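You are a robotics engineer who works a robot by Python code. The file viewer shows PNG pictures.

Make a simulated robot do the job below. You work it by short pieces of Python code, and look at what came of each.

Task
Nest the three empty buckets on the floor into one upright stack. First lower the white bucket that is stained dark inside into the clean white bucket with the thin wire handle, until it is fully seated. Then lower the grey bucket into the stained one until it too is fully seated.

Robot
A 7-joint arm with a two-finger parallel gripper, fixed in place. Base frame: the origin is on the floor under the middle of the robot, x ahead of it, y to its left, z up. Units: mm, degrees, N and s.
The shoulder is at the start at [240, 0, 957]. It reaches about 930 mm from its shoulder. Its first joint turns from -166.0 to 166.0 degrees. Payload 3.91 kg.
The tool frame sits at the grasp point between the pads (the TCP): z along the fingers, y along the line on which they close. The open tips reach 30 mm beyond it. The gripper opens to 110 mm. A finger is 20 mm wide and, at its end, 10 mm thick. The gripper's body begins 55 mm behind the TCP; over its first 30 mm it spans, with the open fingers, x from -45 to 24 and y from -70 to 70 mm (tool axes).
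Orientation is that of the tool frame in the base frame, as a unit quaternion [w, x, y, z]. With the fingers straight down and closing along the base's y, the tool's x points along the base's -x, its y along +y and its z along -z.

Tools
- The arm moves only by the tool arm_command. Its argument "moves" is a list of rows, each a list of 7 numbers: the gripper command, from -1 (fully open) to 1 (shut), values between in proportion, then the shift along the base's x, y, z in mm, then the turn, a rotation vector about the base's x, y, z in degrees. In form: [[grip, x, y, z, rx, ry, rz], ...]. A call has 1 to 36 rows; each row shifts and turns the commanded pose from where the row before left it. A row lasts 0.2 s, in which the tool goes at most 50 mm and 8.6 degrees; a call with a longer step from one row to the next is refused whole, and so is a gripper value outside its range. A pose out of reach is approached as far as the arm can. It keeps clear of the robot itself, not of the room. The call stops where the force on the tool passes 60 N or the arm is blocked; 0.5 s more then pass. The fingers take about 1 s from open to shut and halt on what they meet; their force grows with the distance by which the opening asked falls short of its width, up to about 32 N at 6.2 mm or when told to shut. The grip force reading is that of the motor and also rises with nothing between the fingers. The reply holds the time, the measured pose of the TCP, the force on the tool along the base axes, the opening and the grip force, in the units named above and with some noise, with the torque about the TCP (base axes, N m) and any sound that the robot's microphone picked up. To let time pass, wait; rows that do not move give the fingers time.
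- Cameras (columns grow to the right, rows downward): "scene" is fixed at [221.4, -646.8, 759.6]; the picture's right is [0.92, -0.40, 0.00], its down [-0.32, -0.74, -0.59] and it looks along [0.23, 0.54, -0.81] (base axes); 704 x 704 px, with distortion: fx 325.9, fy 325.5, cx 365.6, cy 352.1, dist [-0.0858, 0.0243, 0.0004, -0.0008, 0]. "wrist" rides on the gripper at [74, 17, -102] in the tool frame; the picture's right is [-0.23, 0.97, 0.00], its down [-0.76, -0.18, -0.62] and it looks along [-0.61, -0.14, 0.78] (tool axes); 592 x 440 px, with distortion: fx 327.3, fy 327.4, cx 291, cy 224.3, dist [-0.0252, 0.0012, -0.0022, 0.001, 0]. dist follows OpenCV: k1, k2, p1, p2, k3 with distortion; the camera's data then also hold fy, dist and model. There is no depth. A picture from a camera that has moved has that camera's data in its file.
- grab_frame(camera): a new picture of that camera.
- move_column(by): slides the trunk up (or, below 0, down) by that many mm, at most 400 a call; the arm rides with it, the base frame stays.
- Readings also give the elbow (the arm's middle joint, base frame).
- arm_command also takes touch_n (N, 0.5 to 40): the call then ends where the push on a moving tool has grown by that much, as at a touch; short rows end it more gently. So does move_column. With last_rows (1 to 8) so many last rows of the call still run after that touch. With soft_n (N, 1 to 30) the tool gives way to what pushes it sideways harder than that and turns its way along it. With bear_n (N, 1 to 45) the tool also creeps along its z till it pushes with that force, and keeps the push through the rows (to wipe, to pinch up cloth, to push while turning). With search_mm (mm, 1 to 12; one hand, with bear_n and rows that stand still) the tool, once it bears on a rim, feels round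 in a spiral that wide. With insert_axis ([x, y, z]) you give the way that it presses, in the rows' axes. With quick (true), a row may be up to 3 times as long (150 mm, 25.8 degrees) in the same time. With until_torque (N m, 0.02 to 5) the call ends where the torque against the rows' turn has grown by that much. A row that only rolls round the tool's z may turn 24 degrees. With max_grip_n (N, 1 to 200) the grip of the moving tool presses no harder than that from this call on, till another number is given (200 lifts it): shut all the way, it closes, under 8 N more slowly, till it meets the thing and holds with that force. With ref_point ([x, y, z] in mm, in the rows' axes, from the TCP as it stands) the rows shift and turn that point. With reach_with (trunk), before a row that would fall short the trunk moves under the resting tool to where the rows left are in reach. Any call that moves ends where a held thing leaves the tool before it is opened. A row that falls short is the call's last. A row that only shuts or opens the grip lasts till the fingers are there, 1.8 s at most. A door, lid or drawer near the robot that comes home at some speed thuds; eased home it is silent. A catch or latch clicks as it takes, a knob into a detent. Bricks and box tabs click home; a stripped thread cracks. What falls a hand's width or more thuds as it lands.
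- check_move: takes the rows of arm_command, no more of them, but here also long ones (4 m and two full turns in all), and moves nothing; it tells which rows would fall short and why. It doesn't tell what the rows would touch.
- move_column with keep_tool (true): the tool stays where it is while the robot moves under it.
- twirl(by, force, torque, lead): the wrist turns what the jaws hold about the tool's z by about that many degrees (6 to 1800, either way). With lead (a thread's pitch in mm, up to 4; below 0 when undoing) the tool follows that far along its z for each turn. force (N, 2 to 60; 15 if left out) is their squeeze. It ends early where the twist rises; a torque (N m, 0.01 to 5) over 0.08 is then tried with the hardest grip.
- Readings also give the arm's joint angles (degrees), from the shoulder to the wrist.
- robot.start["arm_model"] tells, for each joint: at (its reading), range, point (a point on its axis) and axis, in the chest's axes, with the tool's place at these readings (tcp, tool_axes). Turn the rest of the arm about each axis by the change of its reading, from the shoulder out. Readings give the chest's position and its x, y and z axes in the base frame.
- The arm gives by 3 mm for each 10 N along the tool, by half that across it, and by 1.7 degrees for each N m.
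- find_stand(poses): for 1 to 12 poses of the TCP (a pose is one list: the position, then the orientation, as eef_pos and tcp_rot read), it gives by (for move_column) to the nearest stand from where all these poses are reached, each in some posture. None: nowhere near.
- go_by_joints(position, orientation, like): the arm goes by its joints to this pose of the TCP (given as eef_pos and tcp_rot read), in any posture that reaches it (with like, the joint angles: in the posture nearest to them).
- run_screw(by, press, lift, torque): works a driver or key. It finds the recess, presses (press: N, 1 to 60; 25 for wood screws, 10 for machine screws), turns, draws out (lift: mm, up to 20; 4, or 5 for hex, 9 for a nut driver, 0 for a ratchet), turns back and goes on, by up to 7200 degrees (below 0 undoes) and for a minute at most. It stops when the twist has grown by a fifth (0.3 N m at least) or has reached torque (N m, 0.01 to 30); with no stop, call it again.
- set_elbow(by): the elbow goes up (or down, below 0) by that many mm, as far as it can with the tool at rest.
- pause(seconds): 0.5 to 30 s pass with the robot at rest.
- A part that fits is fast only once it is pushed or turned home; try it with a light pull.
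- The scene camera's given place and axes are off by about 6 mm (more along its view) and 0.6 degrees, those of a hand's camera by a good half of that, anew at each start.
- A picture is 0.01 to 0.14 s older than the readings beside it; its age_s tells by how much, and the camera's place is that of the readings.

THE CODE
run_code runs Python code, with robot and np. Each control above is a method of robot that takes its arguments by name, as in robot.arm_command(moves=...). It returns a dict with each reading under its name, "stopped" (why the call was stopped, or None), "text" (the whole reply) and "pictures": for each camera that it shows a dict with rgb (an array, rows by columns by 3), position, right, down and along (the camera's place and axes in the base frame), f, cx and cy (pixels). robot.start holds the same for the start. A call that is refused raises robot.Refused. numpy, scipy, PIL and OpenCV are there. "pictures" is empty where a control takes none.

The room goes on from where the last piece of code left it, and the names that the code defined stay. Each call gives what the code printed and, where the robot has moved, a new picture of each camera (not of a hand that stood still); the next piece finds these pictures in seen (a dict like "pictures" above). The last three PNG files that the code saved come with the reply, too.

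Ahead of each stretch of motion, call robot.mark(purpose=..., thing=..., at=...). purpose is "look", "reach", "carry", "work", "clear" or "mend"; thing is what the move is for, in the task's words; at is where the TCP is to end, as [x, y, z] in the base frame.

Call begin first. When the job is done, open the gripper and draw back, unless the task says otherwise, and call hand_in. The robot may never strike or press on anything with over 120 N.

Request:
begin()

```text
The code runs in /workdir/runs/start0.
t: 0.0
eef_pos: [477.7, 213.3, 324.0]
tcp_rot: [0.0, -0.001, 1.0, -0.001]
ft_force: [-0.2, 0.9, 0.1]
torque: [0.01, 0.01, 0.03]
grip_width: 110.1
finger_force: 0.2
joint angles: [-35.7, -11.2, -5.2, 95.8, -1.0, -84.6, 40.8]
elbow: [208.3, -18.0, 599.4]
trunk travel left (down, up): [-472.0, 210.0]
chest position: [140.5, -0.1, 957.0]
chest axes: [[1.0, 0.0004, 0.0], [-0.0004, 1.0, 0.0], [0.0, 0.0, 1.0]]
at 0 s; pictures: scene, wrist
```

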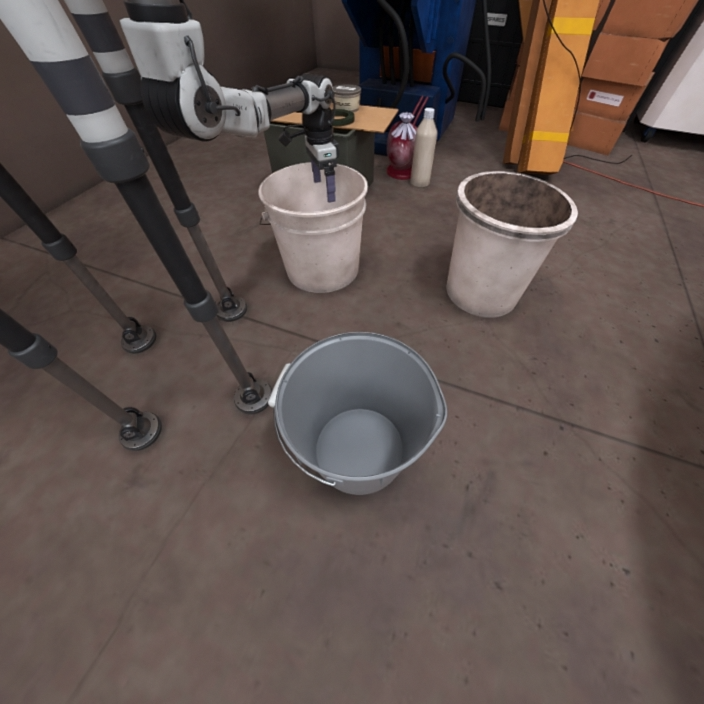

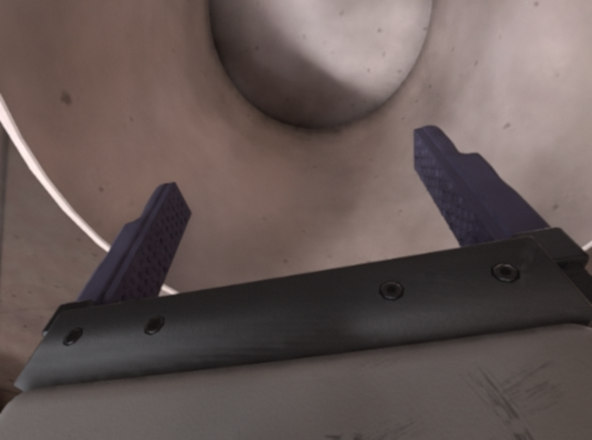

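```python
import cv2, json
from PIL import Image
s=robot.start
for k,v in s.items():
    if k!='pictures': print(k, v)
for c,p in s['pictures'].items():
    print(c,{k:v for k,v in p.items() if k!='rgb'})
im=s['pictures']['scene']['rgb']
def crop(im,x0,y0,x1,y1,sc,name):
    c=cv2.resize(np.ascontiguousarray(im[y0:y1,x0:x1]),None,fx=sc,fy=sc,interpolation=cv2.INTER_CUBIC)
    Image.fromarray(c).save(name)
crop(im,240,120,400,310,6,'a.png')
crop(im,430,155,590,330,6,'b.png')
crop(im,255,315,460,510,5,'c.png')
```

```text
stopped None
text t: 0.0
eef_pos: [477.7, 213.3, 324.0]
tcp_rot: [0.0, -0.001, 1.0, -0.001]
ft_force: [-0.2, 0.9, 0.1]
torque: [0.01, 0.01, 0.03]
grip_width: 110.1
finger_force: 0.2
joint angles: [-35.7, -11.2, -5.2, 95.8, -1.0, -84.6, 40.8]
elbow: [208.3, -18.0, 599.4]
trunk travel left (down, up): [-472.0, 210.0]
chest position: [140.5, -0.1, 957.0]
chest axes: [[1.0, 0.0004, 0.0], [-0.0004, 1.0, 0.0], [0.0, 0.0, 1.0]]
t 0.0
eef_pos [477.7, 213.3, 324.0]
tcp_rot [0.0, -0.001, 1.0, -0.001]
ft_force [-0.2, 0.9, 0.1]
torque [0.01, 0.01, 0.03]
grip_width 110.1
finger_force 0.2
joint angles [-35.7, -11.2, -5.2, 95.8, -1.0, -84.6, 40.8]
elbow [208.3, -18.0, 599.4]
trunk travel left (down, up) [-472.0, 210.0]
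chest position [140.5, -0.1, 957.0]
chest axes [[1.0, 0.0004, 0.0], [-0.0004, 1.0, 0.0], [0.0, 0.0, 1.0]]
arm_model {'at': [-35.65, -11.23, -5.16, 95.82, -1.01, -84.64, 40.77], 'range': [[-164.0, 164.0], [-66.0, 124.0], [-147.0, 147.0], [2.0, 147.0], [-164.0, 164.0], [-115.0, 115.0], [-172.0, 172.0]], 'point': [[100.0, 0.0, 100.0], [100.0, 0.0, 0.0], [82.9, -12.3, -105.9], [69.2, -18.2, -360.0], [153.1, 55.1, -405.8], [337.6, 214.4, -428.7], [337.6, 214.4, -498.7]], 'axis': [[0.0, 0.0, -1.0], [0.5829, -0.8126, 0.0], [-0.1582, -0.1135, -0.9809], [0.6522, -0.7579, -0.0175], [0.7536, 0.6507, -0.0935], [0.6535, -0.7569, 0.0001], [0.0, -0.0001, -1.0]], 'slides': [False, False, False, False, False, False, False], 'tcp': [337.6, 214.3, -633.7], 'tool_axes': [[-1.0, -0.0006, 0.0], [-0.0006, 1.0, -0.0001], [0.0, -0.0001, -1.0]]}
scene {'position': array([ 221.4, -646.8,  759.6]), 'right': array([ 0.9186, -0.3951,  0.    ]), 'down': array([-0.3183, -0.7402, -0.5923]), 'along': array([ 0.234 ,  0.5441, -0.8057]), 'f': 325.9, 'cx': 365.6, 'cy': 352.1, 'fy': 325.5, 'dist': array([-0.0858,  0.0243,  0.0004, -0.0008,  0.    ]), 'model': 'radial', 'age_s': 0.091}
wrist {'position': array([404.1, 232.7, 425.2]), 'right': array([ 2.272e-01,  9.739e-01, -2.000e-04]), 'down': array([ 0.7614, -0.1775,  0.6236]), 'along': array([ 0.6072, -0.1419, -0.7818]), 'f': 327.3, 'cx': 291.0, 'cy': 224.3, 'fy': 327.4, 'dist': array([-0.0252,  0.0012, -0.0022,  0.001 ,  0.    ]), 'model': 'radial', 'age_s': 0.029}
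at 0 s; pictures: a.png, b.png, c.png
```

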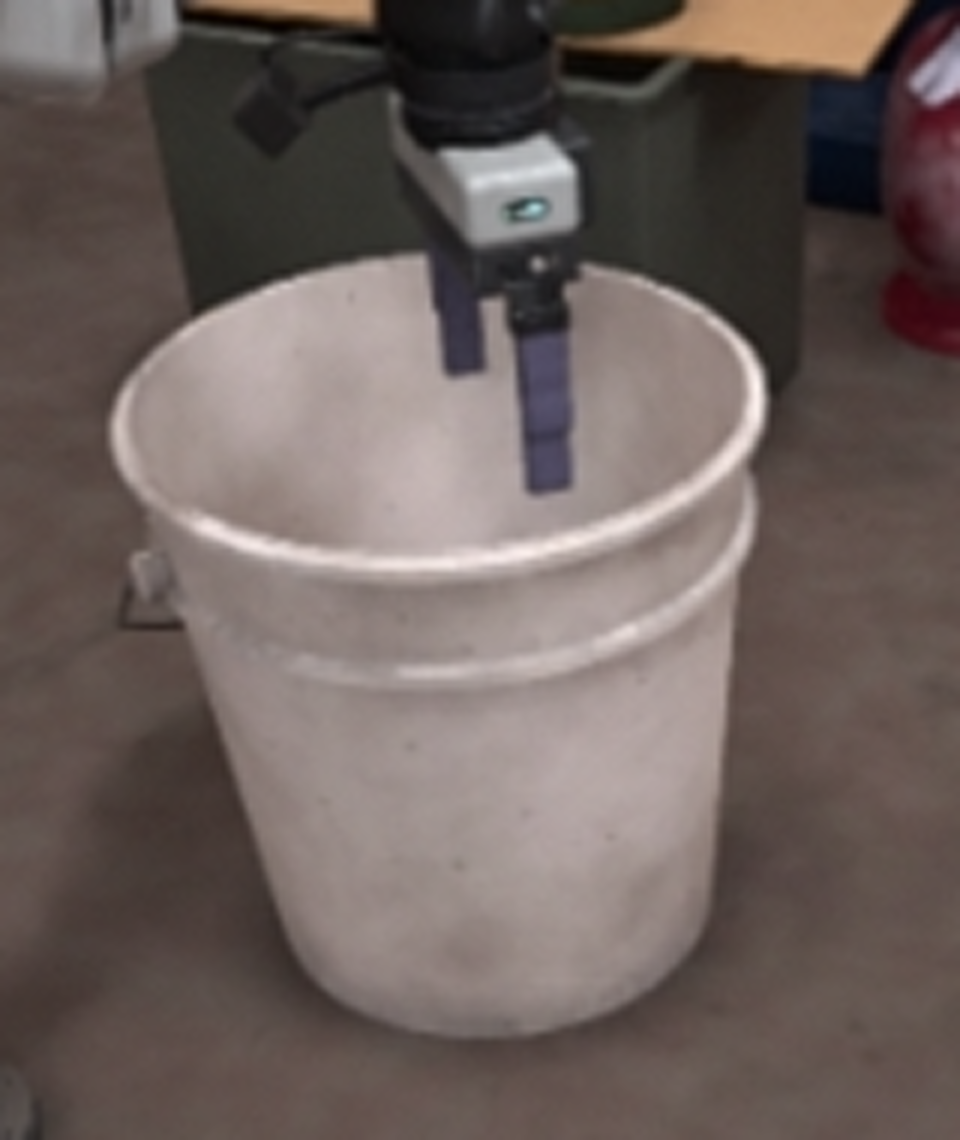

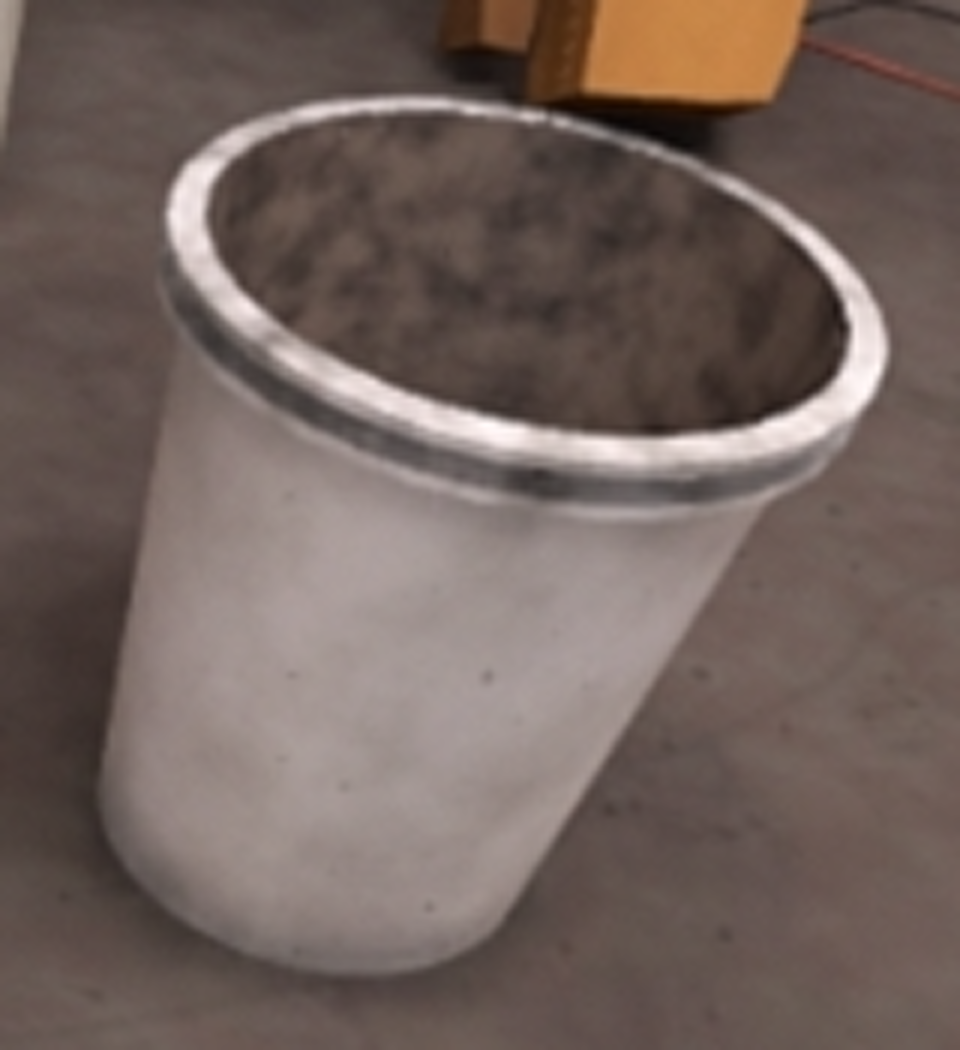

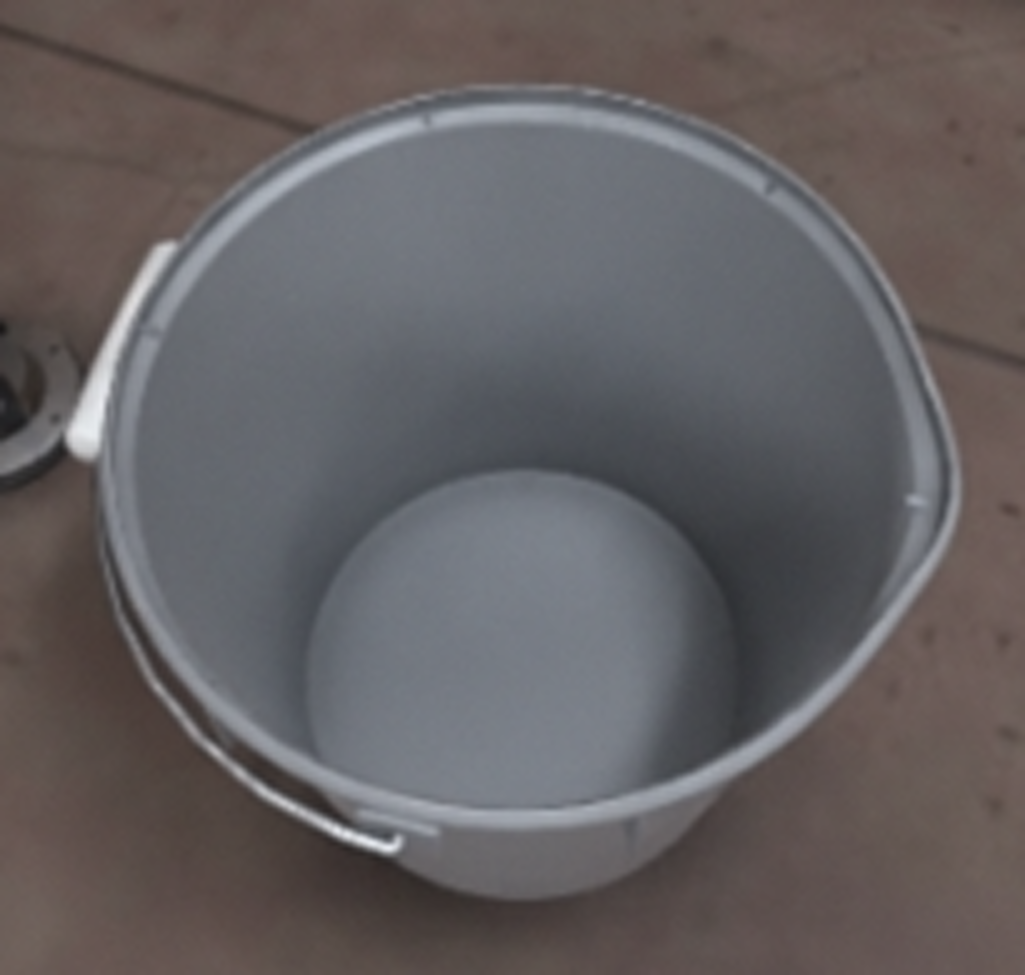

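```python
from scipy.optimize import least_squares
from scipy.spatial.transform import Rotation as R
def K(p): return np.array([[p['f'],0,p['cx']],[0,p.get('fy',p['f']),p['cy']],[0,0,1.]])
def Rm(p): return np.array([p['right'],p['down'],p['along']])
def rays(p,uv):
    uv=np.array(uv,float).reshape(-1,1,2)
    n=cv2.undistortPointsIter(uv,K(p),np.array(p['dist']),None,None,(3,50,1e-9)).reshape(-1,2)
    d=np.c_[n,np.ones(len(n))]@Rm(p)
    return d/np.linalg.norm(d,axis=1)[:,None]
def proj(p,X):
    X=np.array(X,float).reshape(-1,3)
    Xc=(X-p['position'])@Rm(p).T
    return cv2.projectPoints(Xc,np.zeros(3),np.zeros(3),K(p),np.array(p['dist']))[0].reshape(-1,2)
def onz(p,uv,z):
    d=rays(p,uv); t=(z-p['position'][2])/d[:,2]
    return p['position']+d*t[:,None]
S=s['pictures']['scene']; W0=s['pictures']['wrist']
def unc(pts,x0,y0,sc): return (np.array(pts,float)+.5)/sc-.5+[x0,y0]
A_rim=unc([(122,440),(140,385),(200,330),(300,280),(400,260),(600,272),(680,303),(740,350),(757,400),(735,455),(660,510),(560,550),(420,568),(300,555),(200,522),(145,485)],240,120,6)
A_bot=unc([(300,965),(340,1003),(400,1027),(480,1038),(560,1028),(630,1000),(690,955)],240,120,6)
B_rim_in=unc([(208,220),(225,170),(290,128),(400,112),(520,122),(640,155),(740,205),(820,275),(848,340),(820,395),(740,428),(620,434),(500,415),(380,375),(280,318),(225,265)],430,155,6)
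B_rim_out=unc([(167,215),(190,160),(270,115),(400,96),(540,110),(660,147),(770,200),(860,285),(888,350),(850,418),(750,462),(620,470),(490,448),(360,402),(250,338),(185,270)],430,155,6)
B_bot=unc([(103,830),(140,885),(210,935),(290,968),(370,977),(440,965),(490,935)],430,155,6)
C_rim=unc([(103,450),(125,345),(180,250),(280,160),(400,103),(520,86),(640,100),(760,155),(850,240),(790,742),(700,795),(560,826),(440,815),(320,785),(220,720),(150,625),(112,530)],255,315,5)
C_bot_in=unc([(308,680),(330,590),(400,510),(520,468),(630,495),(710,575),(738,670),(730,730),(315,745)],255,315,5)
C_bot=unc([(420,875),(470,893),(530,900),(590,888),(650,858),(700,815)],255,315,5)
def fitc(P):
    A=np.c_[2*P[:,:2],np.ones(len(P))]; b=(P[:,:2]**2).sum(1)
    x=np.linalg.lstsq(A,b,rcond=None)[0]; r=np.sqrt(x[2]+x[0]**2+x[1]**2)
    return x[:2].round(1),round(r,1),np.std(np.linalg.norm(P[:,:2]-x[:2],axis=1)).round(2)
for n,rim,bot in [('A',A_rim,A_bot),('Bin',B_rim_in,B_bot),('Bout',B_rim_out,B_bot),('C',C_rim,C_bot),('Cin',C_rim,C_bot_in)]:
    print(n,'bot',fitc(onz(S,bot,0)))
    def res(x):
        return np.r_[np.linalg.norm(onz(S,rim,x[2])[:,:2]-x[:2],axis=1)-x[3],np.linalg.norm(onz(S,bot,0)[:,:2]-x[:2],axis=1)-x[4]]
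    c=fitc(onz(S,bot,0))[0]
    r=least_squares(res,[c[0],c[1],300,140,100]); print(r.x.round(1),np.std(r.fun))
    for z in (240,270,300,330,360): print('  ',z,fitc(onz(S,rim,z)))
print(proj(S,[[477.7,213.3-60,294],[477.7,213.3+60,294]]), unc([(548,490),(463,373)],240,120,6))
crop(W0['rgb'],0,0,592,440,2,'a.png')
```

```text
A bot (array([450.4, 276. ]), np.float64(130.9), np.float64(0.51))
[452.5 277.1 301.1 154.1 132.3] 2.323945900844954
   240 (array([483.8, 400. ]), np.float64(174.7), np.float64(3.02))
   270 (array([468.7, 339.6]), np.float64(164.6), np.float64(2.85))
   300 (array([453.5, 279.2]), np.float64(154.5), np.float64(2.67))
   330 (array([438.4, 218.7]), np.float64(144.4), np.float64(2.5))
   360 (array([423.2, 158.3]), np.float64(134.3), np.float64(2.32))
Bin bot (array([908.3, -51.3]), np.float64(121.7), np.float64(0.94))
[908.5 -53.  336.  136.8 120.9] 2.2693371613271243
   240 (array([1064.5,   81.1]), np.float64(167.9), np.float64(3.15))
   270 (array([1015.8,   39.1]), np.float64(158.2), np.float64(2.97))
   300 (array([967.1,  -3. ]), np.float64(148.5), np.float64(2.79))
   330 (array([918.5, -45. ]), np.float64(138.8), np.float64(2.6))
   360 (array([869.8, -87. ]), np.float64(129.1), np.float64(2.42))
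Bout bot (array([908.3, -51.3]), np.float64(121.7), np.float64(0.94))
[908.5 -52.9 334.1 156.2 121. ] 2.1076525657587646
   240 (array([1060.9,   78.1]), np.float64(190.8), np.float64(2.88))
   270 (array([1012.5,   36.2]), np.float64(179.8), np.float64(2.72))
   300 (array([964. ,  -5.6]), np.float64(168.7), np.float64(2.55))
   330 (array([915.5, -47.5]), np.float64(157.7), np.float64(2.39))
   360 (array([867. , -89.3]), np.float64(146.7), np.float64(2.22))
C bot (array([ 315.9, -389.2]), np.float64(107.2), np.float64(0.37))
[ 315.9 -396.4  270.8  140.1  100.9] 1.0769149507605267
   240 (array([ 322.1, -380.7]), np.float64(149.0), np.float64(1.18))
   270 (array([ 316.3, -396.1]), np.float64(140.4), np.float64(1.11))
   300 (array([ 310.5, -411.4]), np.float64(131.8), np.float64(1.04))
   330 (array([ 304.6, -426.8]), np.float64(123.2), np.float64(0.97))
   360 (array([ 298.8, -442.1]), np.float64(114.6), np.float64(0.91))
Cin bot (array([ 315.9, -388.1]), np.float64(103.1), np.float64(0.72))
[ 317.4 -388.6  256.8  143.9  103.1] 1.4825690026707123
   240 (array([ 322.1, -380.7]), np.float64(149.0), np.float64(1.18))
   270 (array([ 316.3, -396.1]), np.float64(140.4), np.float64(1.11))
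   300 (array([ 310.5, -411.4]), np.float64(131.8), np.float64(1.04))
   330 (array([ 304.6, -426.8]), np.float64(123.2), np.float64(0.97))
   360 (array([ 298.8, -442.1]), np.float64(114.6), np.float64(0.91))
[[335.87121947 205.9236107 ]
 [321.93744967 186.67438002]] [[330.91666667 201.25      ]
 [316.75       181.75      ]]
at 0 s; pictures: a.png
```

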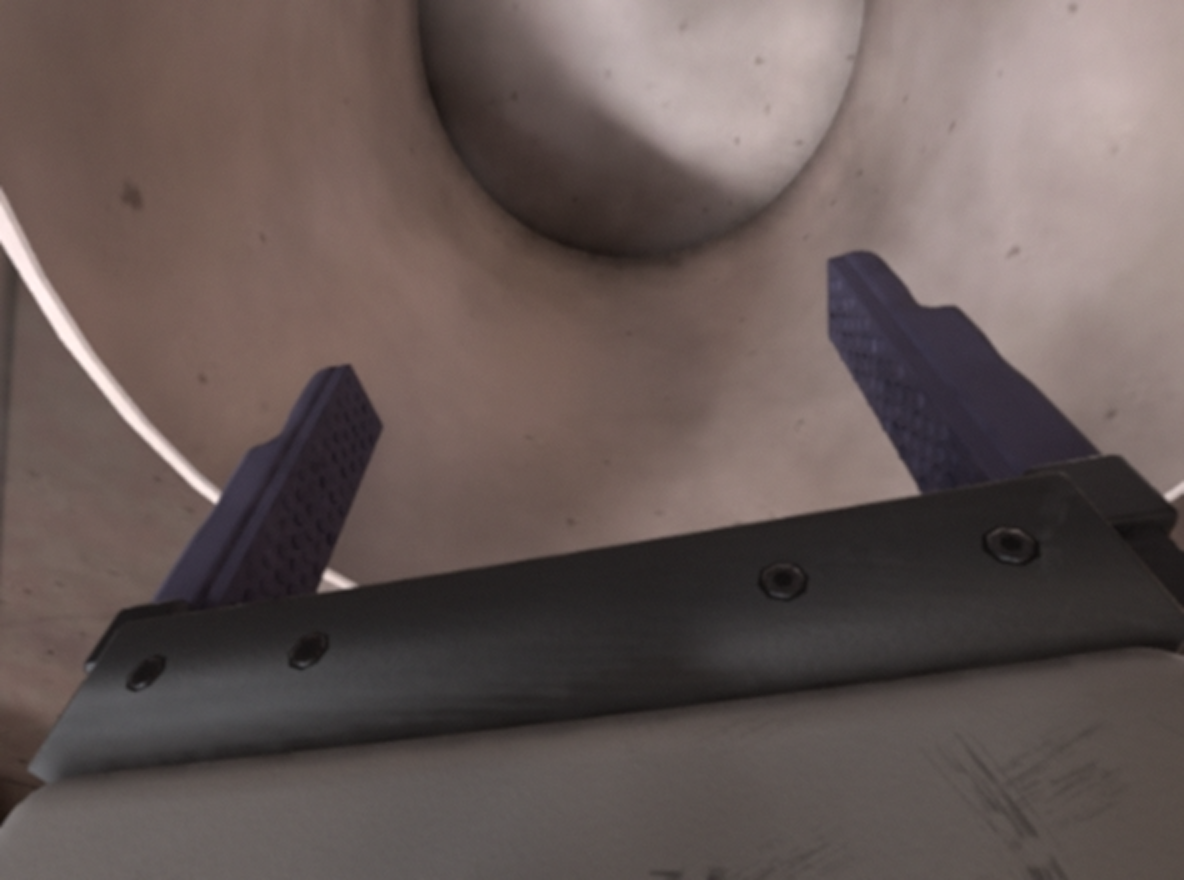

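```python
def avg(cam,n=6):
    fs=[robot.grab_frame(camera=cam) for i in range(n)]
    p=dict(fs[-1]['pictures'][cam]); p['rgb']=np.mean([f['pictures'][cam]['rgb'].astype(float) for f in fs],0).round().astype(np.uint8)
    for k in ('position','right','down','along'): p[k]=np.mean([f['pictures'][cam][k] for f in fs],0)
    return p,fs[-1]
S0,r=avg('scene'); W0,r=avg('wrist'); print(r['text'])
wA_rim=unc([(0,212),(40,290),(100,375),(160,447),(212,492),(340,582),(1178,492)],0,0,2)
wA_bot=unc([(420,10),(428,80),(462,155),(520,220),(580,248),(640,258),(720,238),(790,185),(845,95),(864,10)],0,0,2)
for z in (250,270,290,310): print(z,fitc(onz(W0,wA_rim,z)))
for z in (0,10,20): print(z,fitc(onz(W0,wA_bot,z)))
T=np.array([477.7,213.3,324])
tips=[T+[dx,dy,-30] for dy in(-55,55) for dx in (-10,10)]
print(proj(W0,tips), unc([(350,365),(383,427),(829,258),(829,335)],0,0,2))
crop(S0['rgb'],270,100,360,215,10,'a.png')
crop(S0['rgb'],0,0,400,470,2.5,'b.png')
```

```text
taken
250 (array([479.9, 258. ]), np.float64(200.4), np.float64(0.42))
270 (array([471.2, 255.1]), np.float64(177.5), np.float64(0.37))
290 (array([462.6, 252.2]), np.float64(154.7), np.float64(0.32))
310 (array([453.9, 249.3]), np.float64(131.8), np.float64(0.27))
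0 (array([461.6, 253.2]), np.float64(122.6), np.float64(0.83))
10 (array([460.3, 252.7]), np.float64(119.7), np.float64(0.81))
20 (array([458.9, 252.2]), np.float64(116.8), np.float64(0.79))
[[166.52797525 180.81774061]
 [184.65882942 214.35154935]
 [408.83040374 128.96696299]
 [409.26511757 170.26600183]] [[174.75 182.25]
 [191.25 213.25]
 [414.25 128.75]
 [414.25 167.25]]
at 0 s; pictures: a.png, b.png
```

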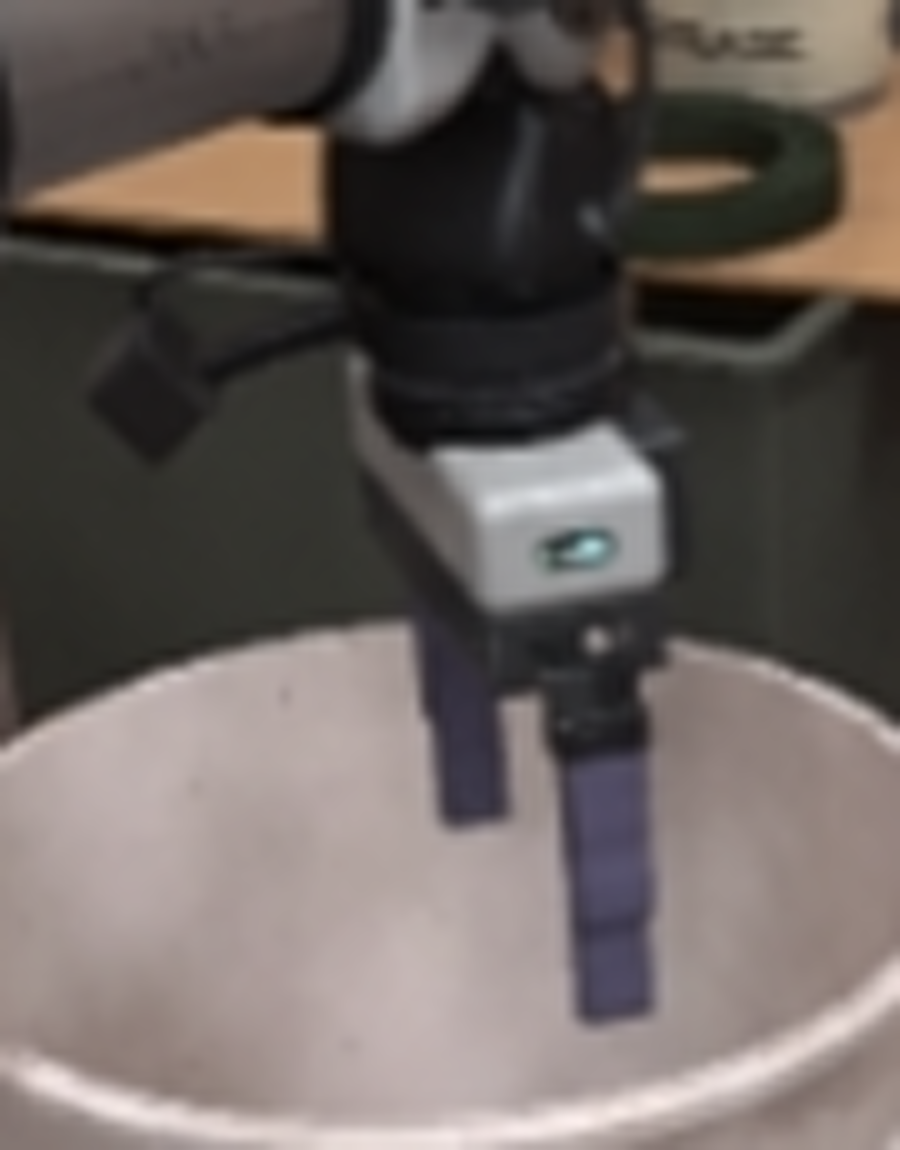

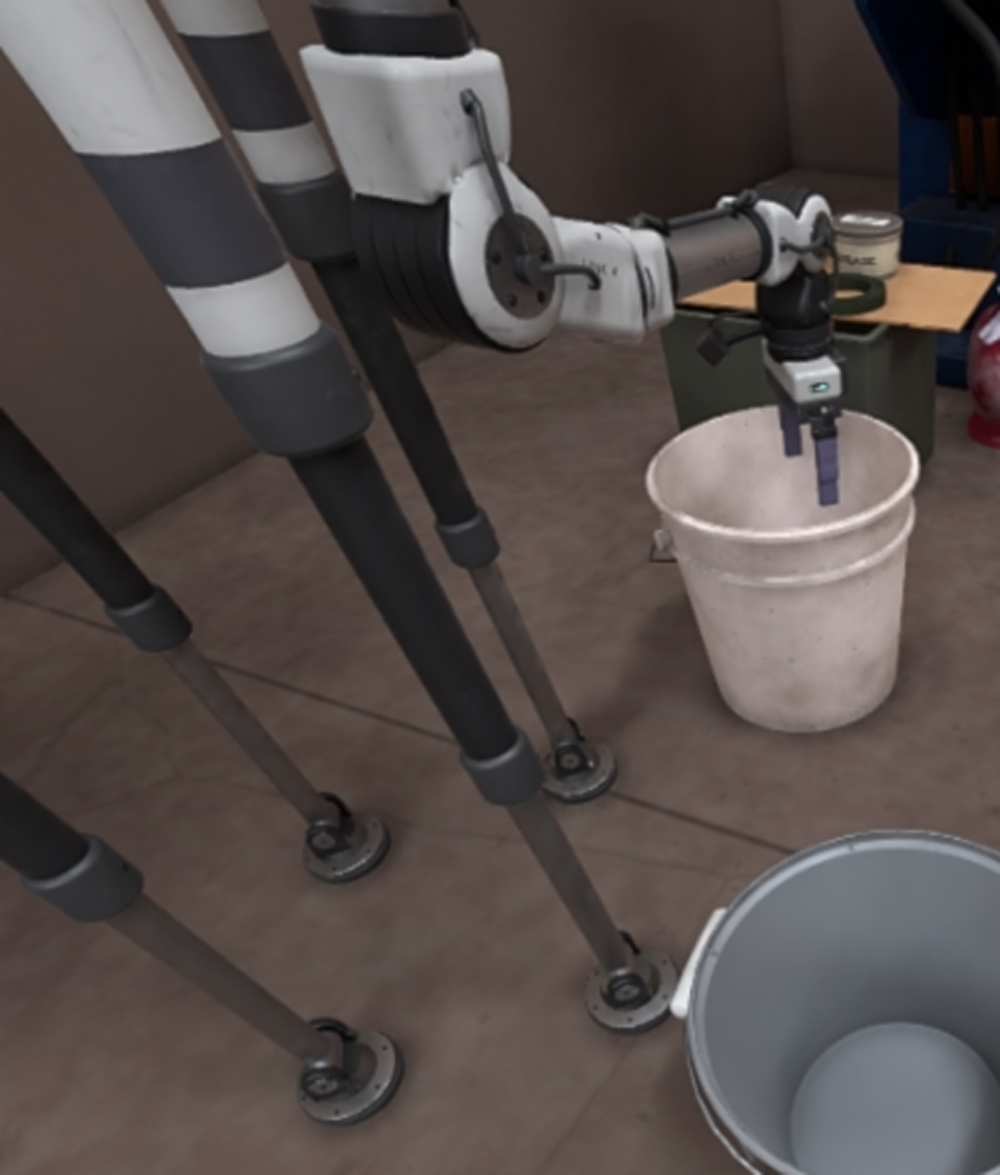

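```python
tiles=[]
feet0=[(137,339),(231,308),(253,396),(140,430)]
for (u,v) in feet0:
    tiles.append(cv2.resize(np.ascontiguousarray(S0['rgb'][v-28:v+28,u-28:u+28]),None,fx=10,fy=10,interpolation=cv2.INTER_CUBIC))
t=np.vstack([np.hstack(tiles[:2]),np.hstack(tiles[2:])]).astype(float)
Image.fromarray(np.clip(t*1.8,0,255).astype(np.uint8)).save('a.png')
print(onz(S0,feet0,6))
crop(W0['rgb'],120,100,500,300,3,'b.png')
```

```text
[[-185.68019891  186.16722758    6.        ]
 [ 109.7442657   197.82434953    6.        ]
 [ 110.74339798 -152.70889652    6.        ]
 [-179.77868613 -137.29918805    6.        ]]
at 0 s; pictures: a.png, b.png
```

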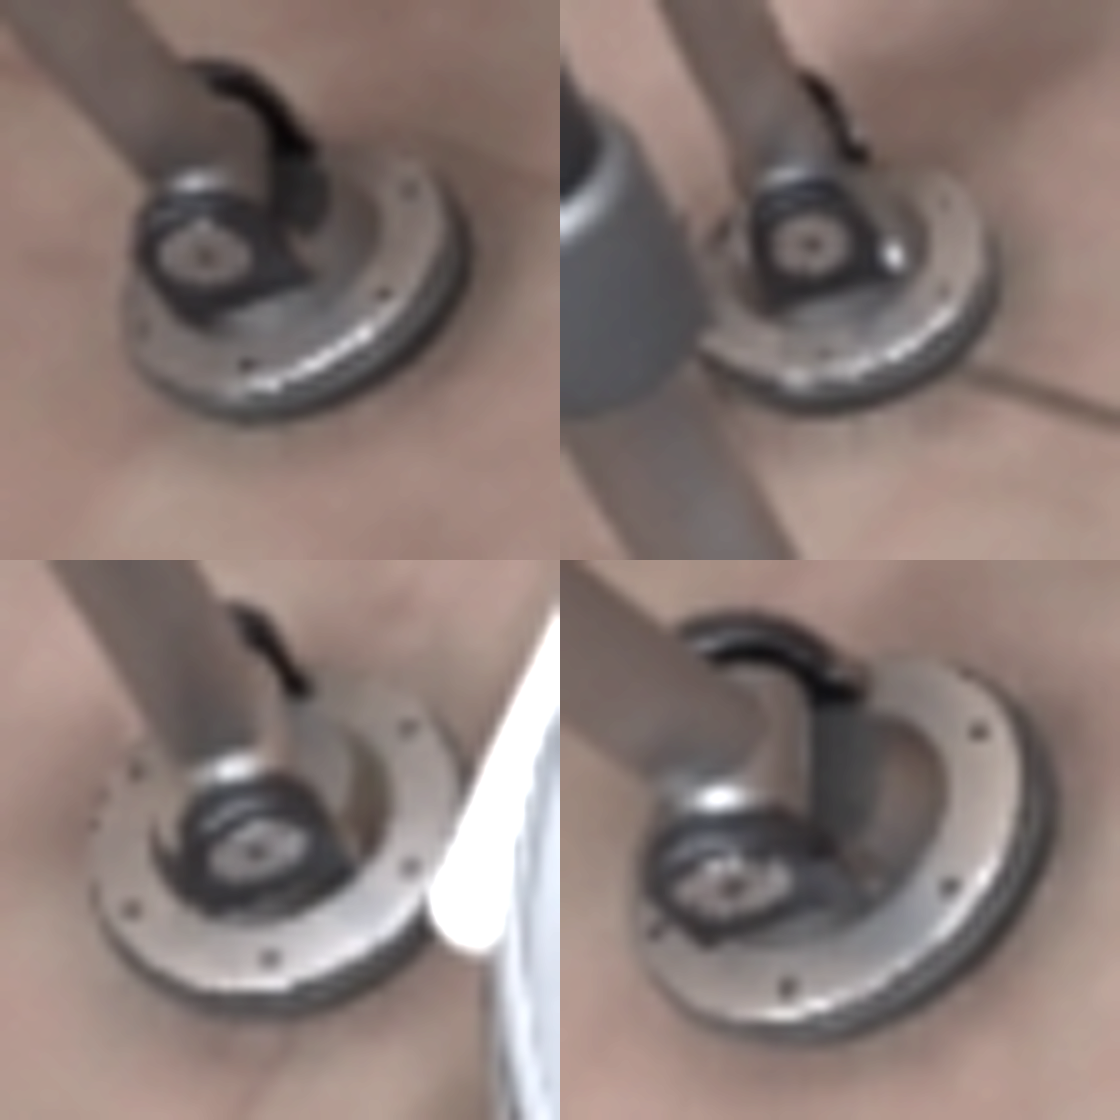

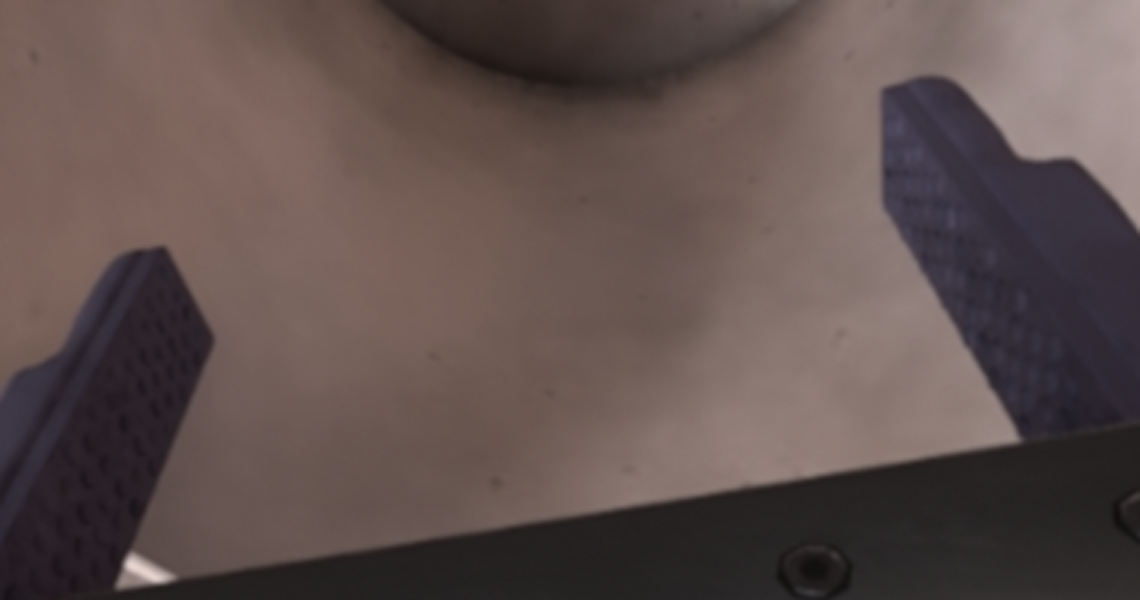

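```python
def tile(i,pts):
    u,v=feet0[i]; return unc(np.array(pts,float)-[560*(i%2),560*(i//2)],u-28,v-28,10)
bolts=[tile(0,[(410,190),(384,292),(248,363),(143,328)]),tile(1,[(944,203),(941,290),(826,355)]),tile(2,[(407,727),(408,866),(268,959),(133,909),(137,772)]),tile(3,[(978,733),(949,887),(787,988),(655,932)])]
for b in bolts:
    P=onz(S0,b,14); c=fitc(P); print(c, np.degrees(np.arctan2(P[:,1]-c[0][1],P[:,0]-c[0][0])).round())
def corr(p,d):
    # d: translation (cam axes), rotation (cam axes, deg)
    q=dict(p); M=Rm(p); q['position']=p['position']+np.array(d[:3])@M
    M2=R.from_rotvec(np.radians(d[3:6])).as_matrix().T@M
    q['right'],q['down'],q['along']=M2; return q
wtips=unc([(165,246),(215,339),(883,89),(883,205)],120,100,3)
stips=unc([(618,1021),(476,824)],270,100,10)
def circ_res(p,uv,c,z,r):
    P=onz(p,uv,z); d=P[:,:2]-c; a=np.arctan2(d[:,1],d[:,0])
    Q=np.c_[c[0]+r*np.cos(a),c[1]+r*np.sin(a),np.full(len(a),z)]
    Q2=np.c_[c[0]+r*np.cos(a+.01),c[1]+r*np.sin(a+.01),np.full(len(a),z)]
    q=proj(p,Q); t=proj(p,Q2)-q; t/=np.linalg.norm(t,axis=1)[:,None]
    e=uv-q; return e[:,0]*t[:,1]-e[:,1]*t[:,0]
def solve(P0,f,show=True,loss='linear'):
    keys=list(P0); sz=[np.size(P0[k]) for k in keys]; off=np.cumsum([0]+sz)
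    def un(x): return {k:(x[off[i]:off[i+1]] if sz[i]>1 else x[off[i]]) for i,k in enumerate(keys)}
    r=least_squares(lambda x:np.concatenate([np.ravel(v) for v in f(un(x)).values()]),np.concatenate([np.ravel(P0[k]) for k in keys]).astype(float),diff_step=None,loss=loss)
    P=un(r.x); sd=un(np.sqrt(np.diag(np.linalg.pinv(r.jac.T@r.jac))))
    if show:
        for k in keys: print(k,np.round(P[k],2),'+-',np.round(sd[k],2))
        print({k:round(float(np.sqrt(np.mean(np.square(v)))),2) for k,v in f(P).items()})
    return P
def f0(P,feet=True):
    Sc=corr(S0,P['ds']); Wc=corr(W0,P['dw']); o={}
    o['ps']=P['ds']/[5,5,8,.5,.5,.5]; o['pw']=P['dw']/[3,3,4,.3,.3,.3]
    o['stips']=(proj(Sc,[T+[0,-63,-29],T+[0,55,-30]])-stips)/.5
    o['wtips']=(proj(Wc,[T+[dx,dy,-30] for dy in(-55,55) for dx in (-9.7,9.7)])-wtips)/1.5
    o['Ar']=circ_res(Sc,A_rim,P['Ac'],P['Ah'],P['Ar'])/.5
    o['Ab']=circ_res(Sc,A_bot,P['Ac'],3,P['Arb'])/.5
    o['wAr']=circ_res(Wc,wA_rim,P['Ac'],P['Ah'],P['Ar'])/1.5
    o['wAb']=circ_res(Wc,wA_bot,P['Ac'],8,P['Arbi'])/1
    o['Bi']=circ_res(Sc,B_rim_in,P['Bc'],P['Bh'],P['Bri'])/.5
    o['Bo']=circ_res(Sc,B_rim_out,P['Bc'],P['Bh']-1,P['Bro'])/.5
    o['Bb']=circ_res(Sc,B_bot,P['Bc'],3,P['Brb'])/.5
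    o['Cr']=circ_res(Sc,C_rim,P['Cc'],P['Ch'],P['Cr'])/.7
    o['Cb']=circ_res(Sc,C_bot,P['Cc'],1,P['Crb'])/.5
    o['Cbi']=circ_res(Sc,C_bot_in,P['Cc'],6,P['Crbi'])/.5
    if feet:
        xb,yb,xf,yf,zb,rb,a0,da=P['ft']
        for i,c in enumerate([(xb,yb),(xf,yf),(xf,-yf),(xb,-yb)]):
            a=np.radians(a0+da*np.arange(len(bolts[i])))
            o['f%d'%i]=(proj(Sc,np.c_[c[0]+rb*np.cos(a),c[1]+rb*np.sin(a),np.full(len(a),zb)])-bolts[i])/.4
    return o
P0=dict(ds=np.zeros(6),dw=np.zeros(6),Ac=[460,255],Ah=290,Ar=154,Arb=128,Arbi=120,Bc=[908,-60],Bh=330,Bri=136,Bro=156,Brb=120,Cc=[316,-390],Ch=260,Cr=143,Crb=107,Crbi=103)
Pa=solve(P0,lambda P:f0(P,False))
P0['ft']=[-180,160,110,175,14,40,30,-60]
Pb=solve(P0,f0)
```

```text
(array([-183.1,  189.6]), np.float64(41.8), np.float64(0.36)) [  17.  -42. -102. -163.]
(array([108.3, 200.3]), np.float64(41.1), np.float64(0.0)) [  18.  -41. -101.]
(array([ 110.5, -148.6]), np.float64(41.5), np.float64(0.2)) [  18.  -43. -103. -162.  138.]
(array([-181.6, -136.3]), np.float64(42.0), np.float64(0.23)) [  17.  -43. -102. -163.]
ds [ 1.64  2.45  7.96 -0.36  0.82 -0.2 ] +- [4.06 2.89 4.84 0.13 0.17 0.23]
dw [-1.99  0.52 -1.82 -0.04 -0.3  -0.02] +- [0.73 0.65 0.86 0.19 0.23 0.21]
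Ac [459.43 248.6 ] +- [0.95 0.98]
Ah 296.9 +- 0.77
Ar 148.84 +- 0.88
Arb 128.87 +- 2.27
Arbi 120.66 +- 0.53
Bc [911.76 -67.16] +- [3.37 4.35]
Bh 332.76 +- 1.93
Bri 136.04 +- 0.87
Bro 154.34 +- 0.96
Brb 121.26 +- 2.59
Cc [ 325.46 -400.64] +- [3.19 3.8 ]
Ch 260.35 +- 2.57
Cr 140.18 +- 0.71
Crb 104.69 +- 0.94
Crbi 100.91 +- 0.6
{'ps': 0.88, 'pw': 0.53, 'stips': 0.65, 'wtips': 0.35, 'Ar': 0.7, 'Ab': 0.35, 'wAr': 0.42, 'wAb': 0.65, 'Bi': 0.89, 'Bo': 0.61, 'Bb': 0.5, 'Cr': 0.82, 'Cb': 0.38, 'Cbi': 0.64}
ds [ 4.29  2.77  8.82 -0.32  0.68 -0.28] +- [1.86 2.85 4.74 0.12 0.09 0.08]
dw [-2.01  0.57 -1.82 -0.02 -0.29 -0.01] +- [0.73 0.64 0.86 0.19 0.23 0.21]
Ac [459.28 248.67] +- [0.94 0.98]
Ah 296.91 +- 0.77
Ar 148.88 +- 0.88
Arb 128.71 +- 2.25
Arbi 120.68 +- 0.53
Bc [911.48 -66.61] +- [3.07 3.65]
Bh 332.58 +- 1.92
Bri 135.83 +- 0.85
Bro 154.11 +- 0.94
Brb 120.81 +- 2.57
Cc [ 326.81 -400.66] +- [1.6  3.78]
Ch 259.8 +- 2.49
Cr 140.12 +- 0.7
Crb 104.59 +- 0.94
Crbi 100.82 +- 0.59
ft [-155.78  156.77  126.5   168.02   19.3    40.3    17.76  -60.04] +- [4.16 1.16 2.25 1.24 3.1  0.41 1.05 0.53]
{'ps': 0.89, 'pw': 0.53, 'stips': 0.69, 'wtips': 0.34, 'Ar': 0.7, 'Ab': 0.32, 'wAr': 0.42, 'wAb': 0.65, 'Bi': 0.91, 'Bo': 0.63, 'Bb': 0.45, 'Cr': 0.82, 'Cb': 0.38, 'Cbi': 0.64, 'f0': 0.54, 'f1': 0.51, 'f2': 0.38, 'f3': 0.4}
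at 0 s; pictures: none, as the robot has not moved
```

```python
from scipy.interpolate import BSpline
def Q2R(q): return R.from_quat([q[1],q[2],q[3],q[0]])
def R2Q(r): q=r.as_quat(); return [q[3],q[0],q[1],q[2]]
Rdown=Q2R([0,0,1,0])
def u(az): a=np.radians(az); return np.array([np.cos(a),np.sin(a),0])
def gripR(az,tilt,flip=False):
    # tool y outward along az (or inward if flip); fingers lean inward by tilt
    r=R.from_euler('z',az-90+(180 if flip else 0),degrees=True)*Rdown
    return R.from_rotvec(np.radians(tilt)*u(az+90))*r
def g(w): return 1-2*w/110
def path(ctrl,R0,R1,g0,g1,vmax=42,rwin=(0,1),gwin=(0,1),nmin=2):
    ctrl=np.array(ctrl,float); k=min(3,len(ctrl)-1)
    kn=np.r_[np.zeros(k),np.linspace(0,1,len(ctrl)-k+1),np.ones(k)]
    P=BSpline(kn,ctrl,k)(np.linspace(0,1,600)); L=np.r_[0,np.cumsum(np.linalg.norm(np.diff(P,axis=0),axis=1))]
    rv=(R1*R0.inv()).as_rotvec()
    def ease(t,a=.25):
        t=np.clip(t,0,1); v=1/(1-a)
        return np.where(t<a,v*t*t/(2*a),np.where(t>1-a,1-v*(1-t)**2/(2*a),v*(t-a/2)))
    for n in range(nmin,37):
        t=np.linspace(0,1,n+1); sL=ease(t)*L[-1]
        X=np.c_[[np.interp(sL,L,P[:,i]) for i in range(3)]].T
        fr=ease((t-rwin[0])/(rwin[1]-rwin[0])); fg=np.clip((t-gwin[0])/(gwin[1]-gwin[0]),0,1)
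        dX=np.diff(X,axis=0); dR=np.degrees(np.diff(fr)[:,None]*rv)
        if np.linalg.norm(dX,axis=1).max()<=vmax and np.linalg.norm(dR,axis=1).max()<=8: break
    return np.c_[(g0+(g1-g0)*fg)[1:],dX,dR].round(3).tolist(),X
Sc=corr(S0,Pb['ds']); print('bin corner',onz(Sc,[(373,186),(420,186)],0))
azB=150
gB=np.r_[Pb['Bc'],0]+145*u(azB)+[0,0,328]
RB=gripR(azB,4); print(gB,RB.as_matrix().round(2))
pre=gB-RB.as_matrix()[:,2]*75
p0=np.array(s['eef_pos'])
rows,X=path([p0,p0+[0,0,60],p0+[70,-45,100],pre+[-70,45,25],pre],Q2R(s['tcp_rot']),RB,-1,g(64),rwin=(.1,1),gwin=(.3,.8))
print(len(rows));print(X.round())
print(robot.check_move(moves=rows+[[g(64),*(gB-pre),0,0,0]])['text'])
```

```text
bin corner [[ 868.58657649  723.18445705    0.        ]
 [1076.6316771   643.250309      0.        ]]
[785.90828704   5.8868374  328.        ] [[-0.5  -0.86  0.06]
 [-0.87  0.5  -0.03]
 [ 0.   -0.07 -1.  ]]
14
[[478. 213. 324.]
 [478. 213. 330.]
 [480. 212. 347.]
 [489. 206. 372.]
 [514. 189. 396.]
 [545. 169. 409.]
 [577. 147. 416.]
 [610. 124. 420.]
 [643. 102. 422.]
 [675.  79. 422.]
 [708.  57. 420.]
 [740.  36. 414.]
 [763.  20. 409.]
 [777.  11. 404.]
 [781.   9. 403.]]
every row is in reach
at 0 s; pictures: scene, wrist
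```

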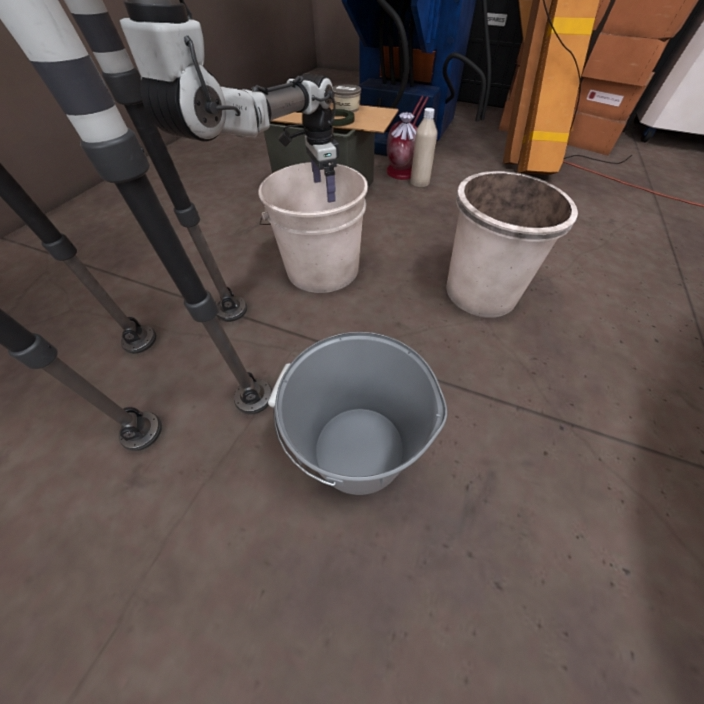

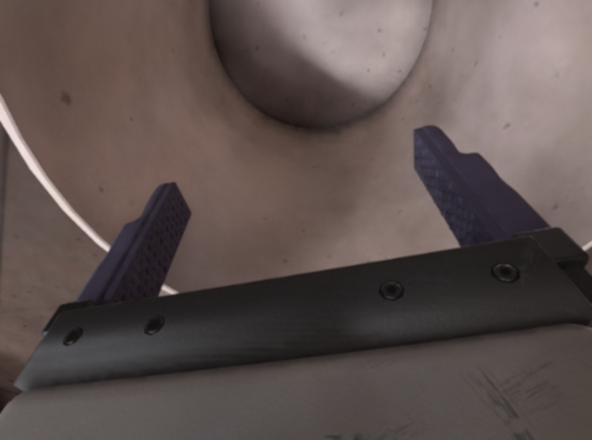

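```python
gA=np.r_[Pb['Ac'],0]+145*u(azB)
print(robot.find_stand(poses=[[*(gA+[0,0,670]),*R2Q(RB)],[*(gA+[0,0,340]),*R2Q(RB)]])['text'])
robot.mark(purpose='reach',thing='white bucket stained dark inside',at=gB.round().tolist())
r=robot.arm_command(moves=rows); print(r['text'])
S1,_=avg('scene'); W1,_=avg('wrist'); r1=r
crop(S1['rgb'],420,100,590,260,6,'a.png'); crop(W1['rgb'],0,0,592,440,2,'b.png'); crop(S1['rgb'],240,140,400,310,6,'c.png')
```

```text
by: None
t: 3.4
eef_pos: [781.1, 8.6, 402.0]
tcp_rot: [0.017, -0.499, 0.866, -0.028]
ft_force: [0.4, -0.7, 0.4]
torque: [0.0, -0.01, -0.01]
grip_width: 64.9
finger_force: 0.1
joint angles: [-10.7, 22.6, 13.4, 68.5, -6.8, -87.2, -61.6]
elbow: [410.3, 22.2, 635.9]
joints allow a turn about the tool's z of: [260.0, -120.0]
trunk travel left (down, up): [-472.0, 210.0]
chest position: [140.5, -0.2, 957.0]
chest axes: [[1.0, 0.0, 0.0], [0.0, 1.0, 0.0], [0.0, 0.0, 1.0]]
at 3 s; pictures: scene, wrist, a.png, b.png, c.png
```

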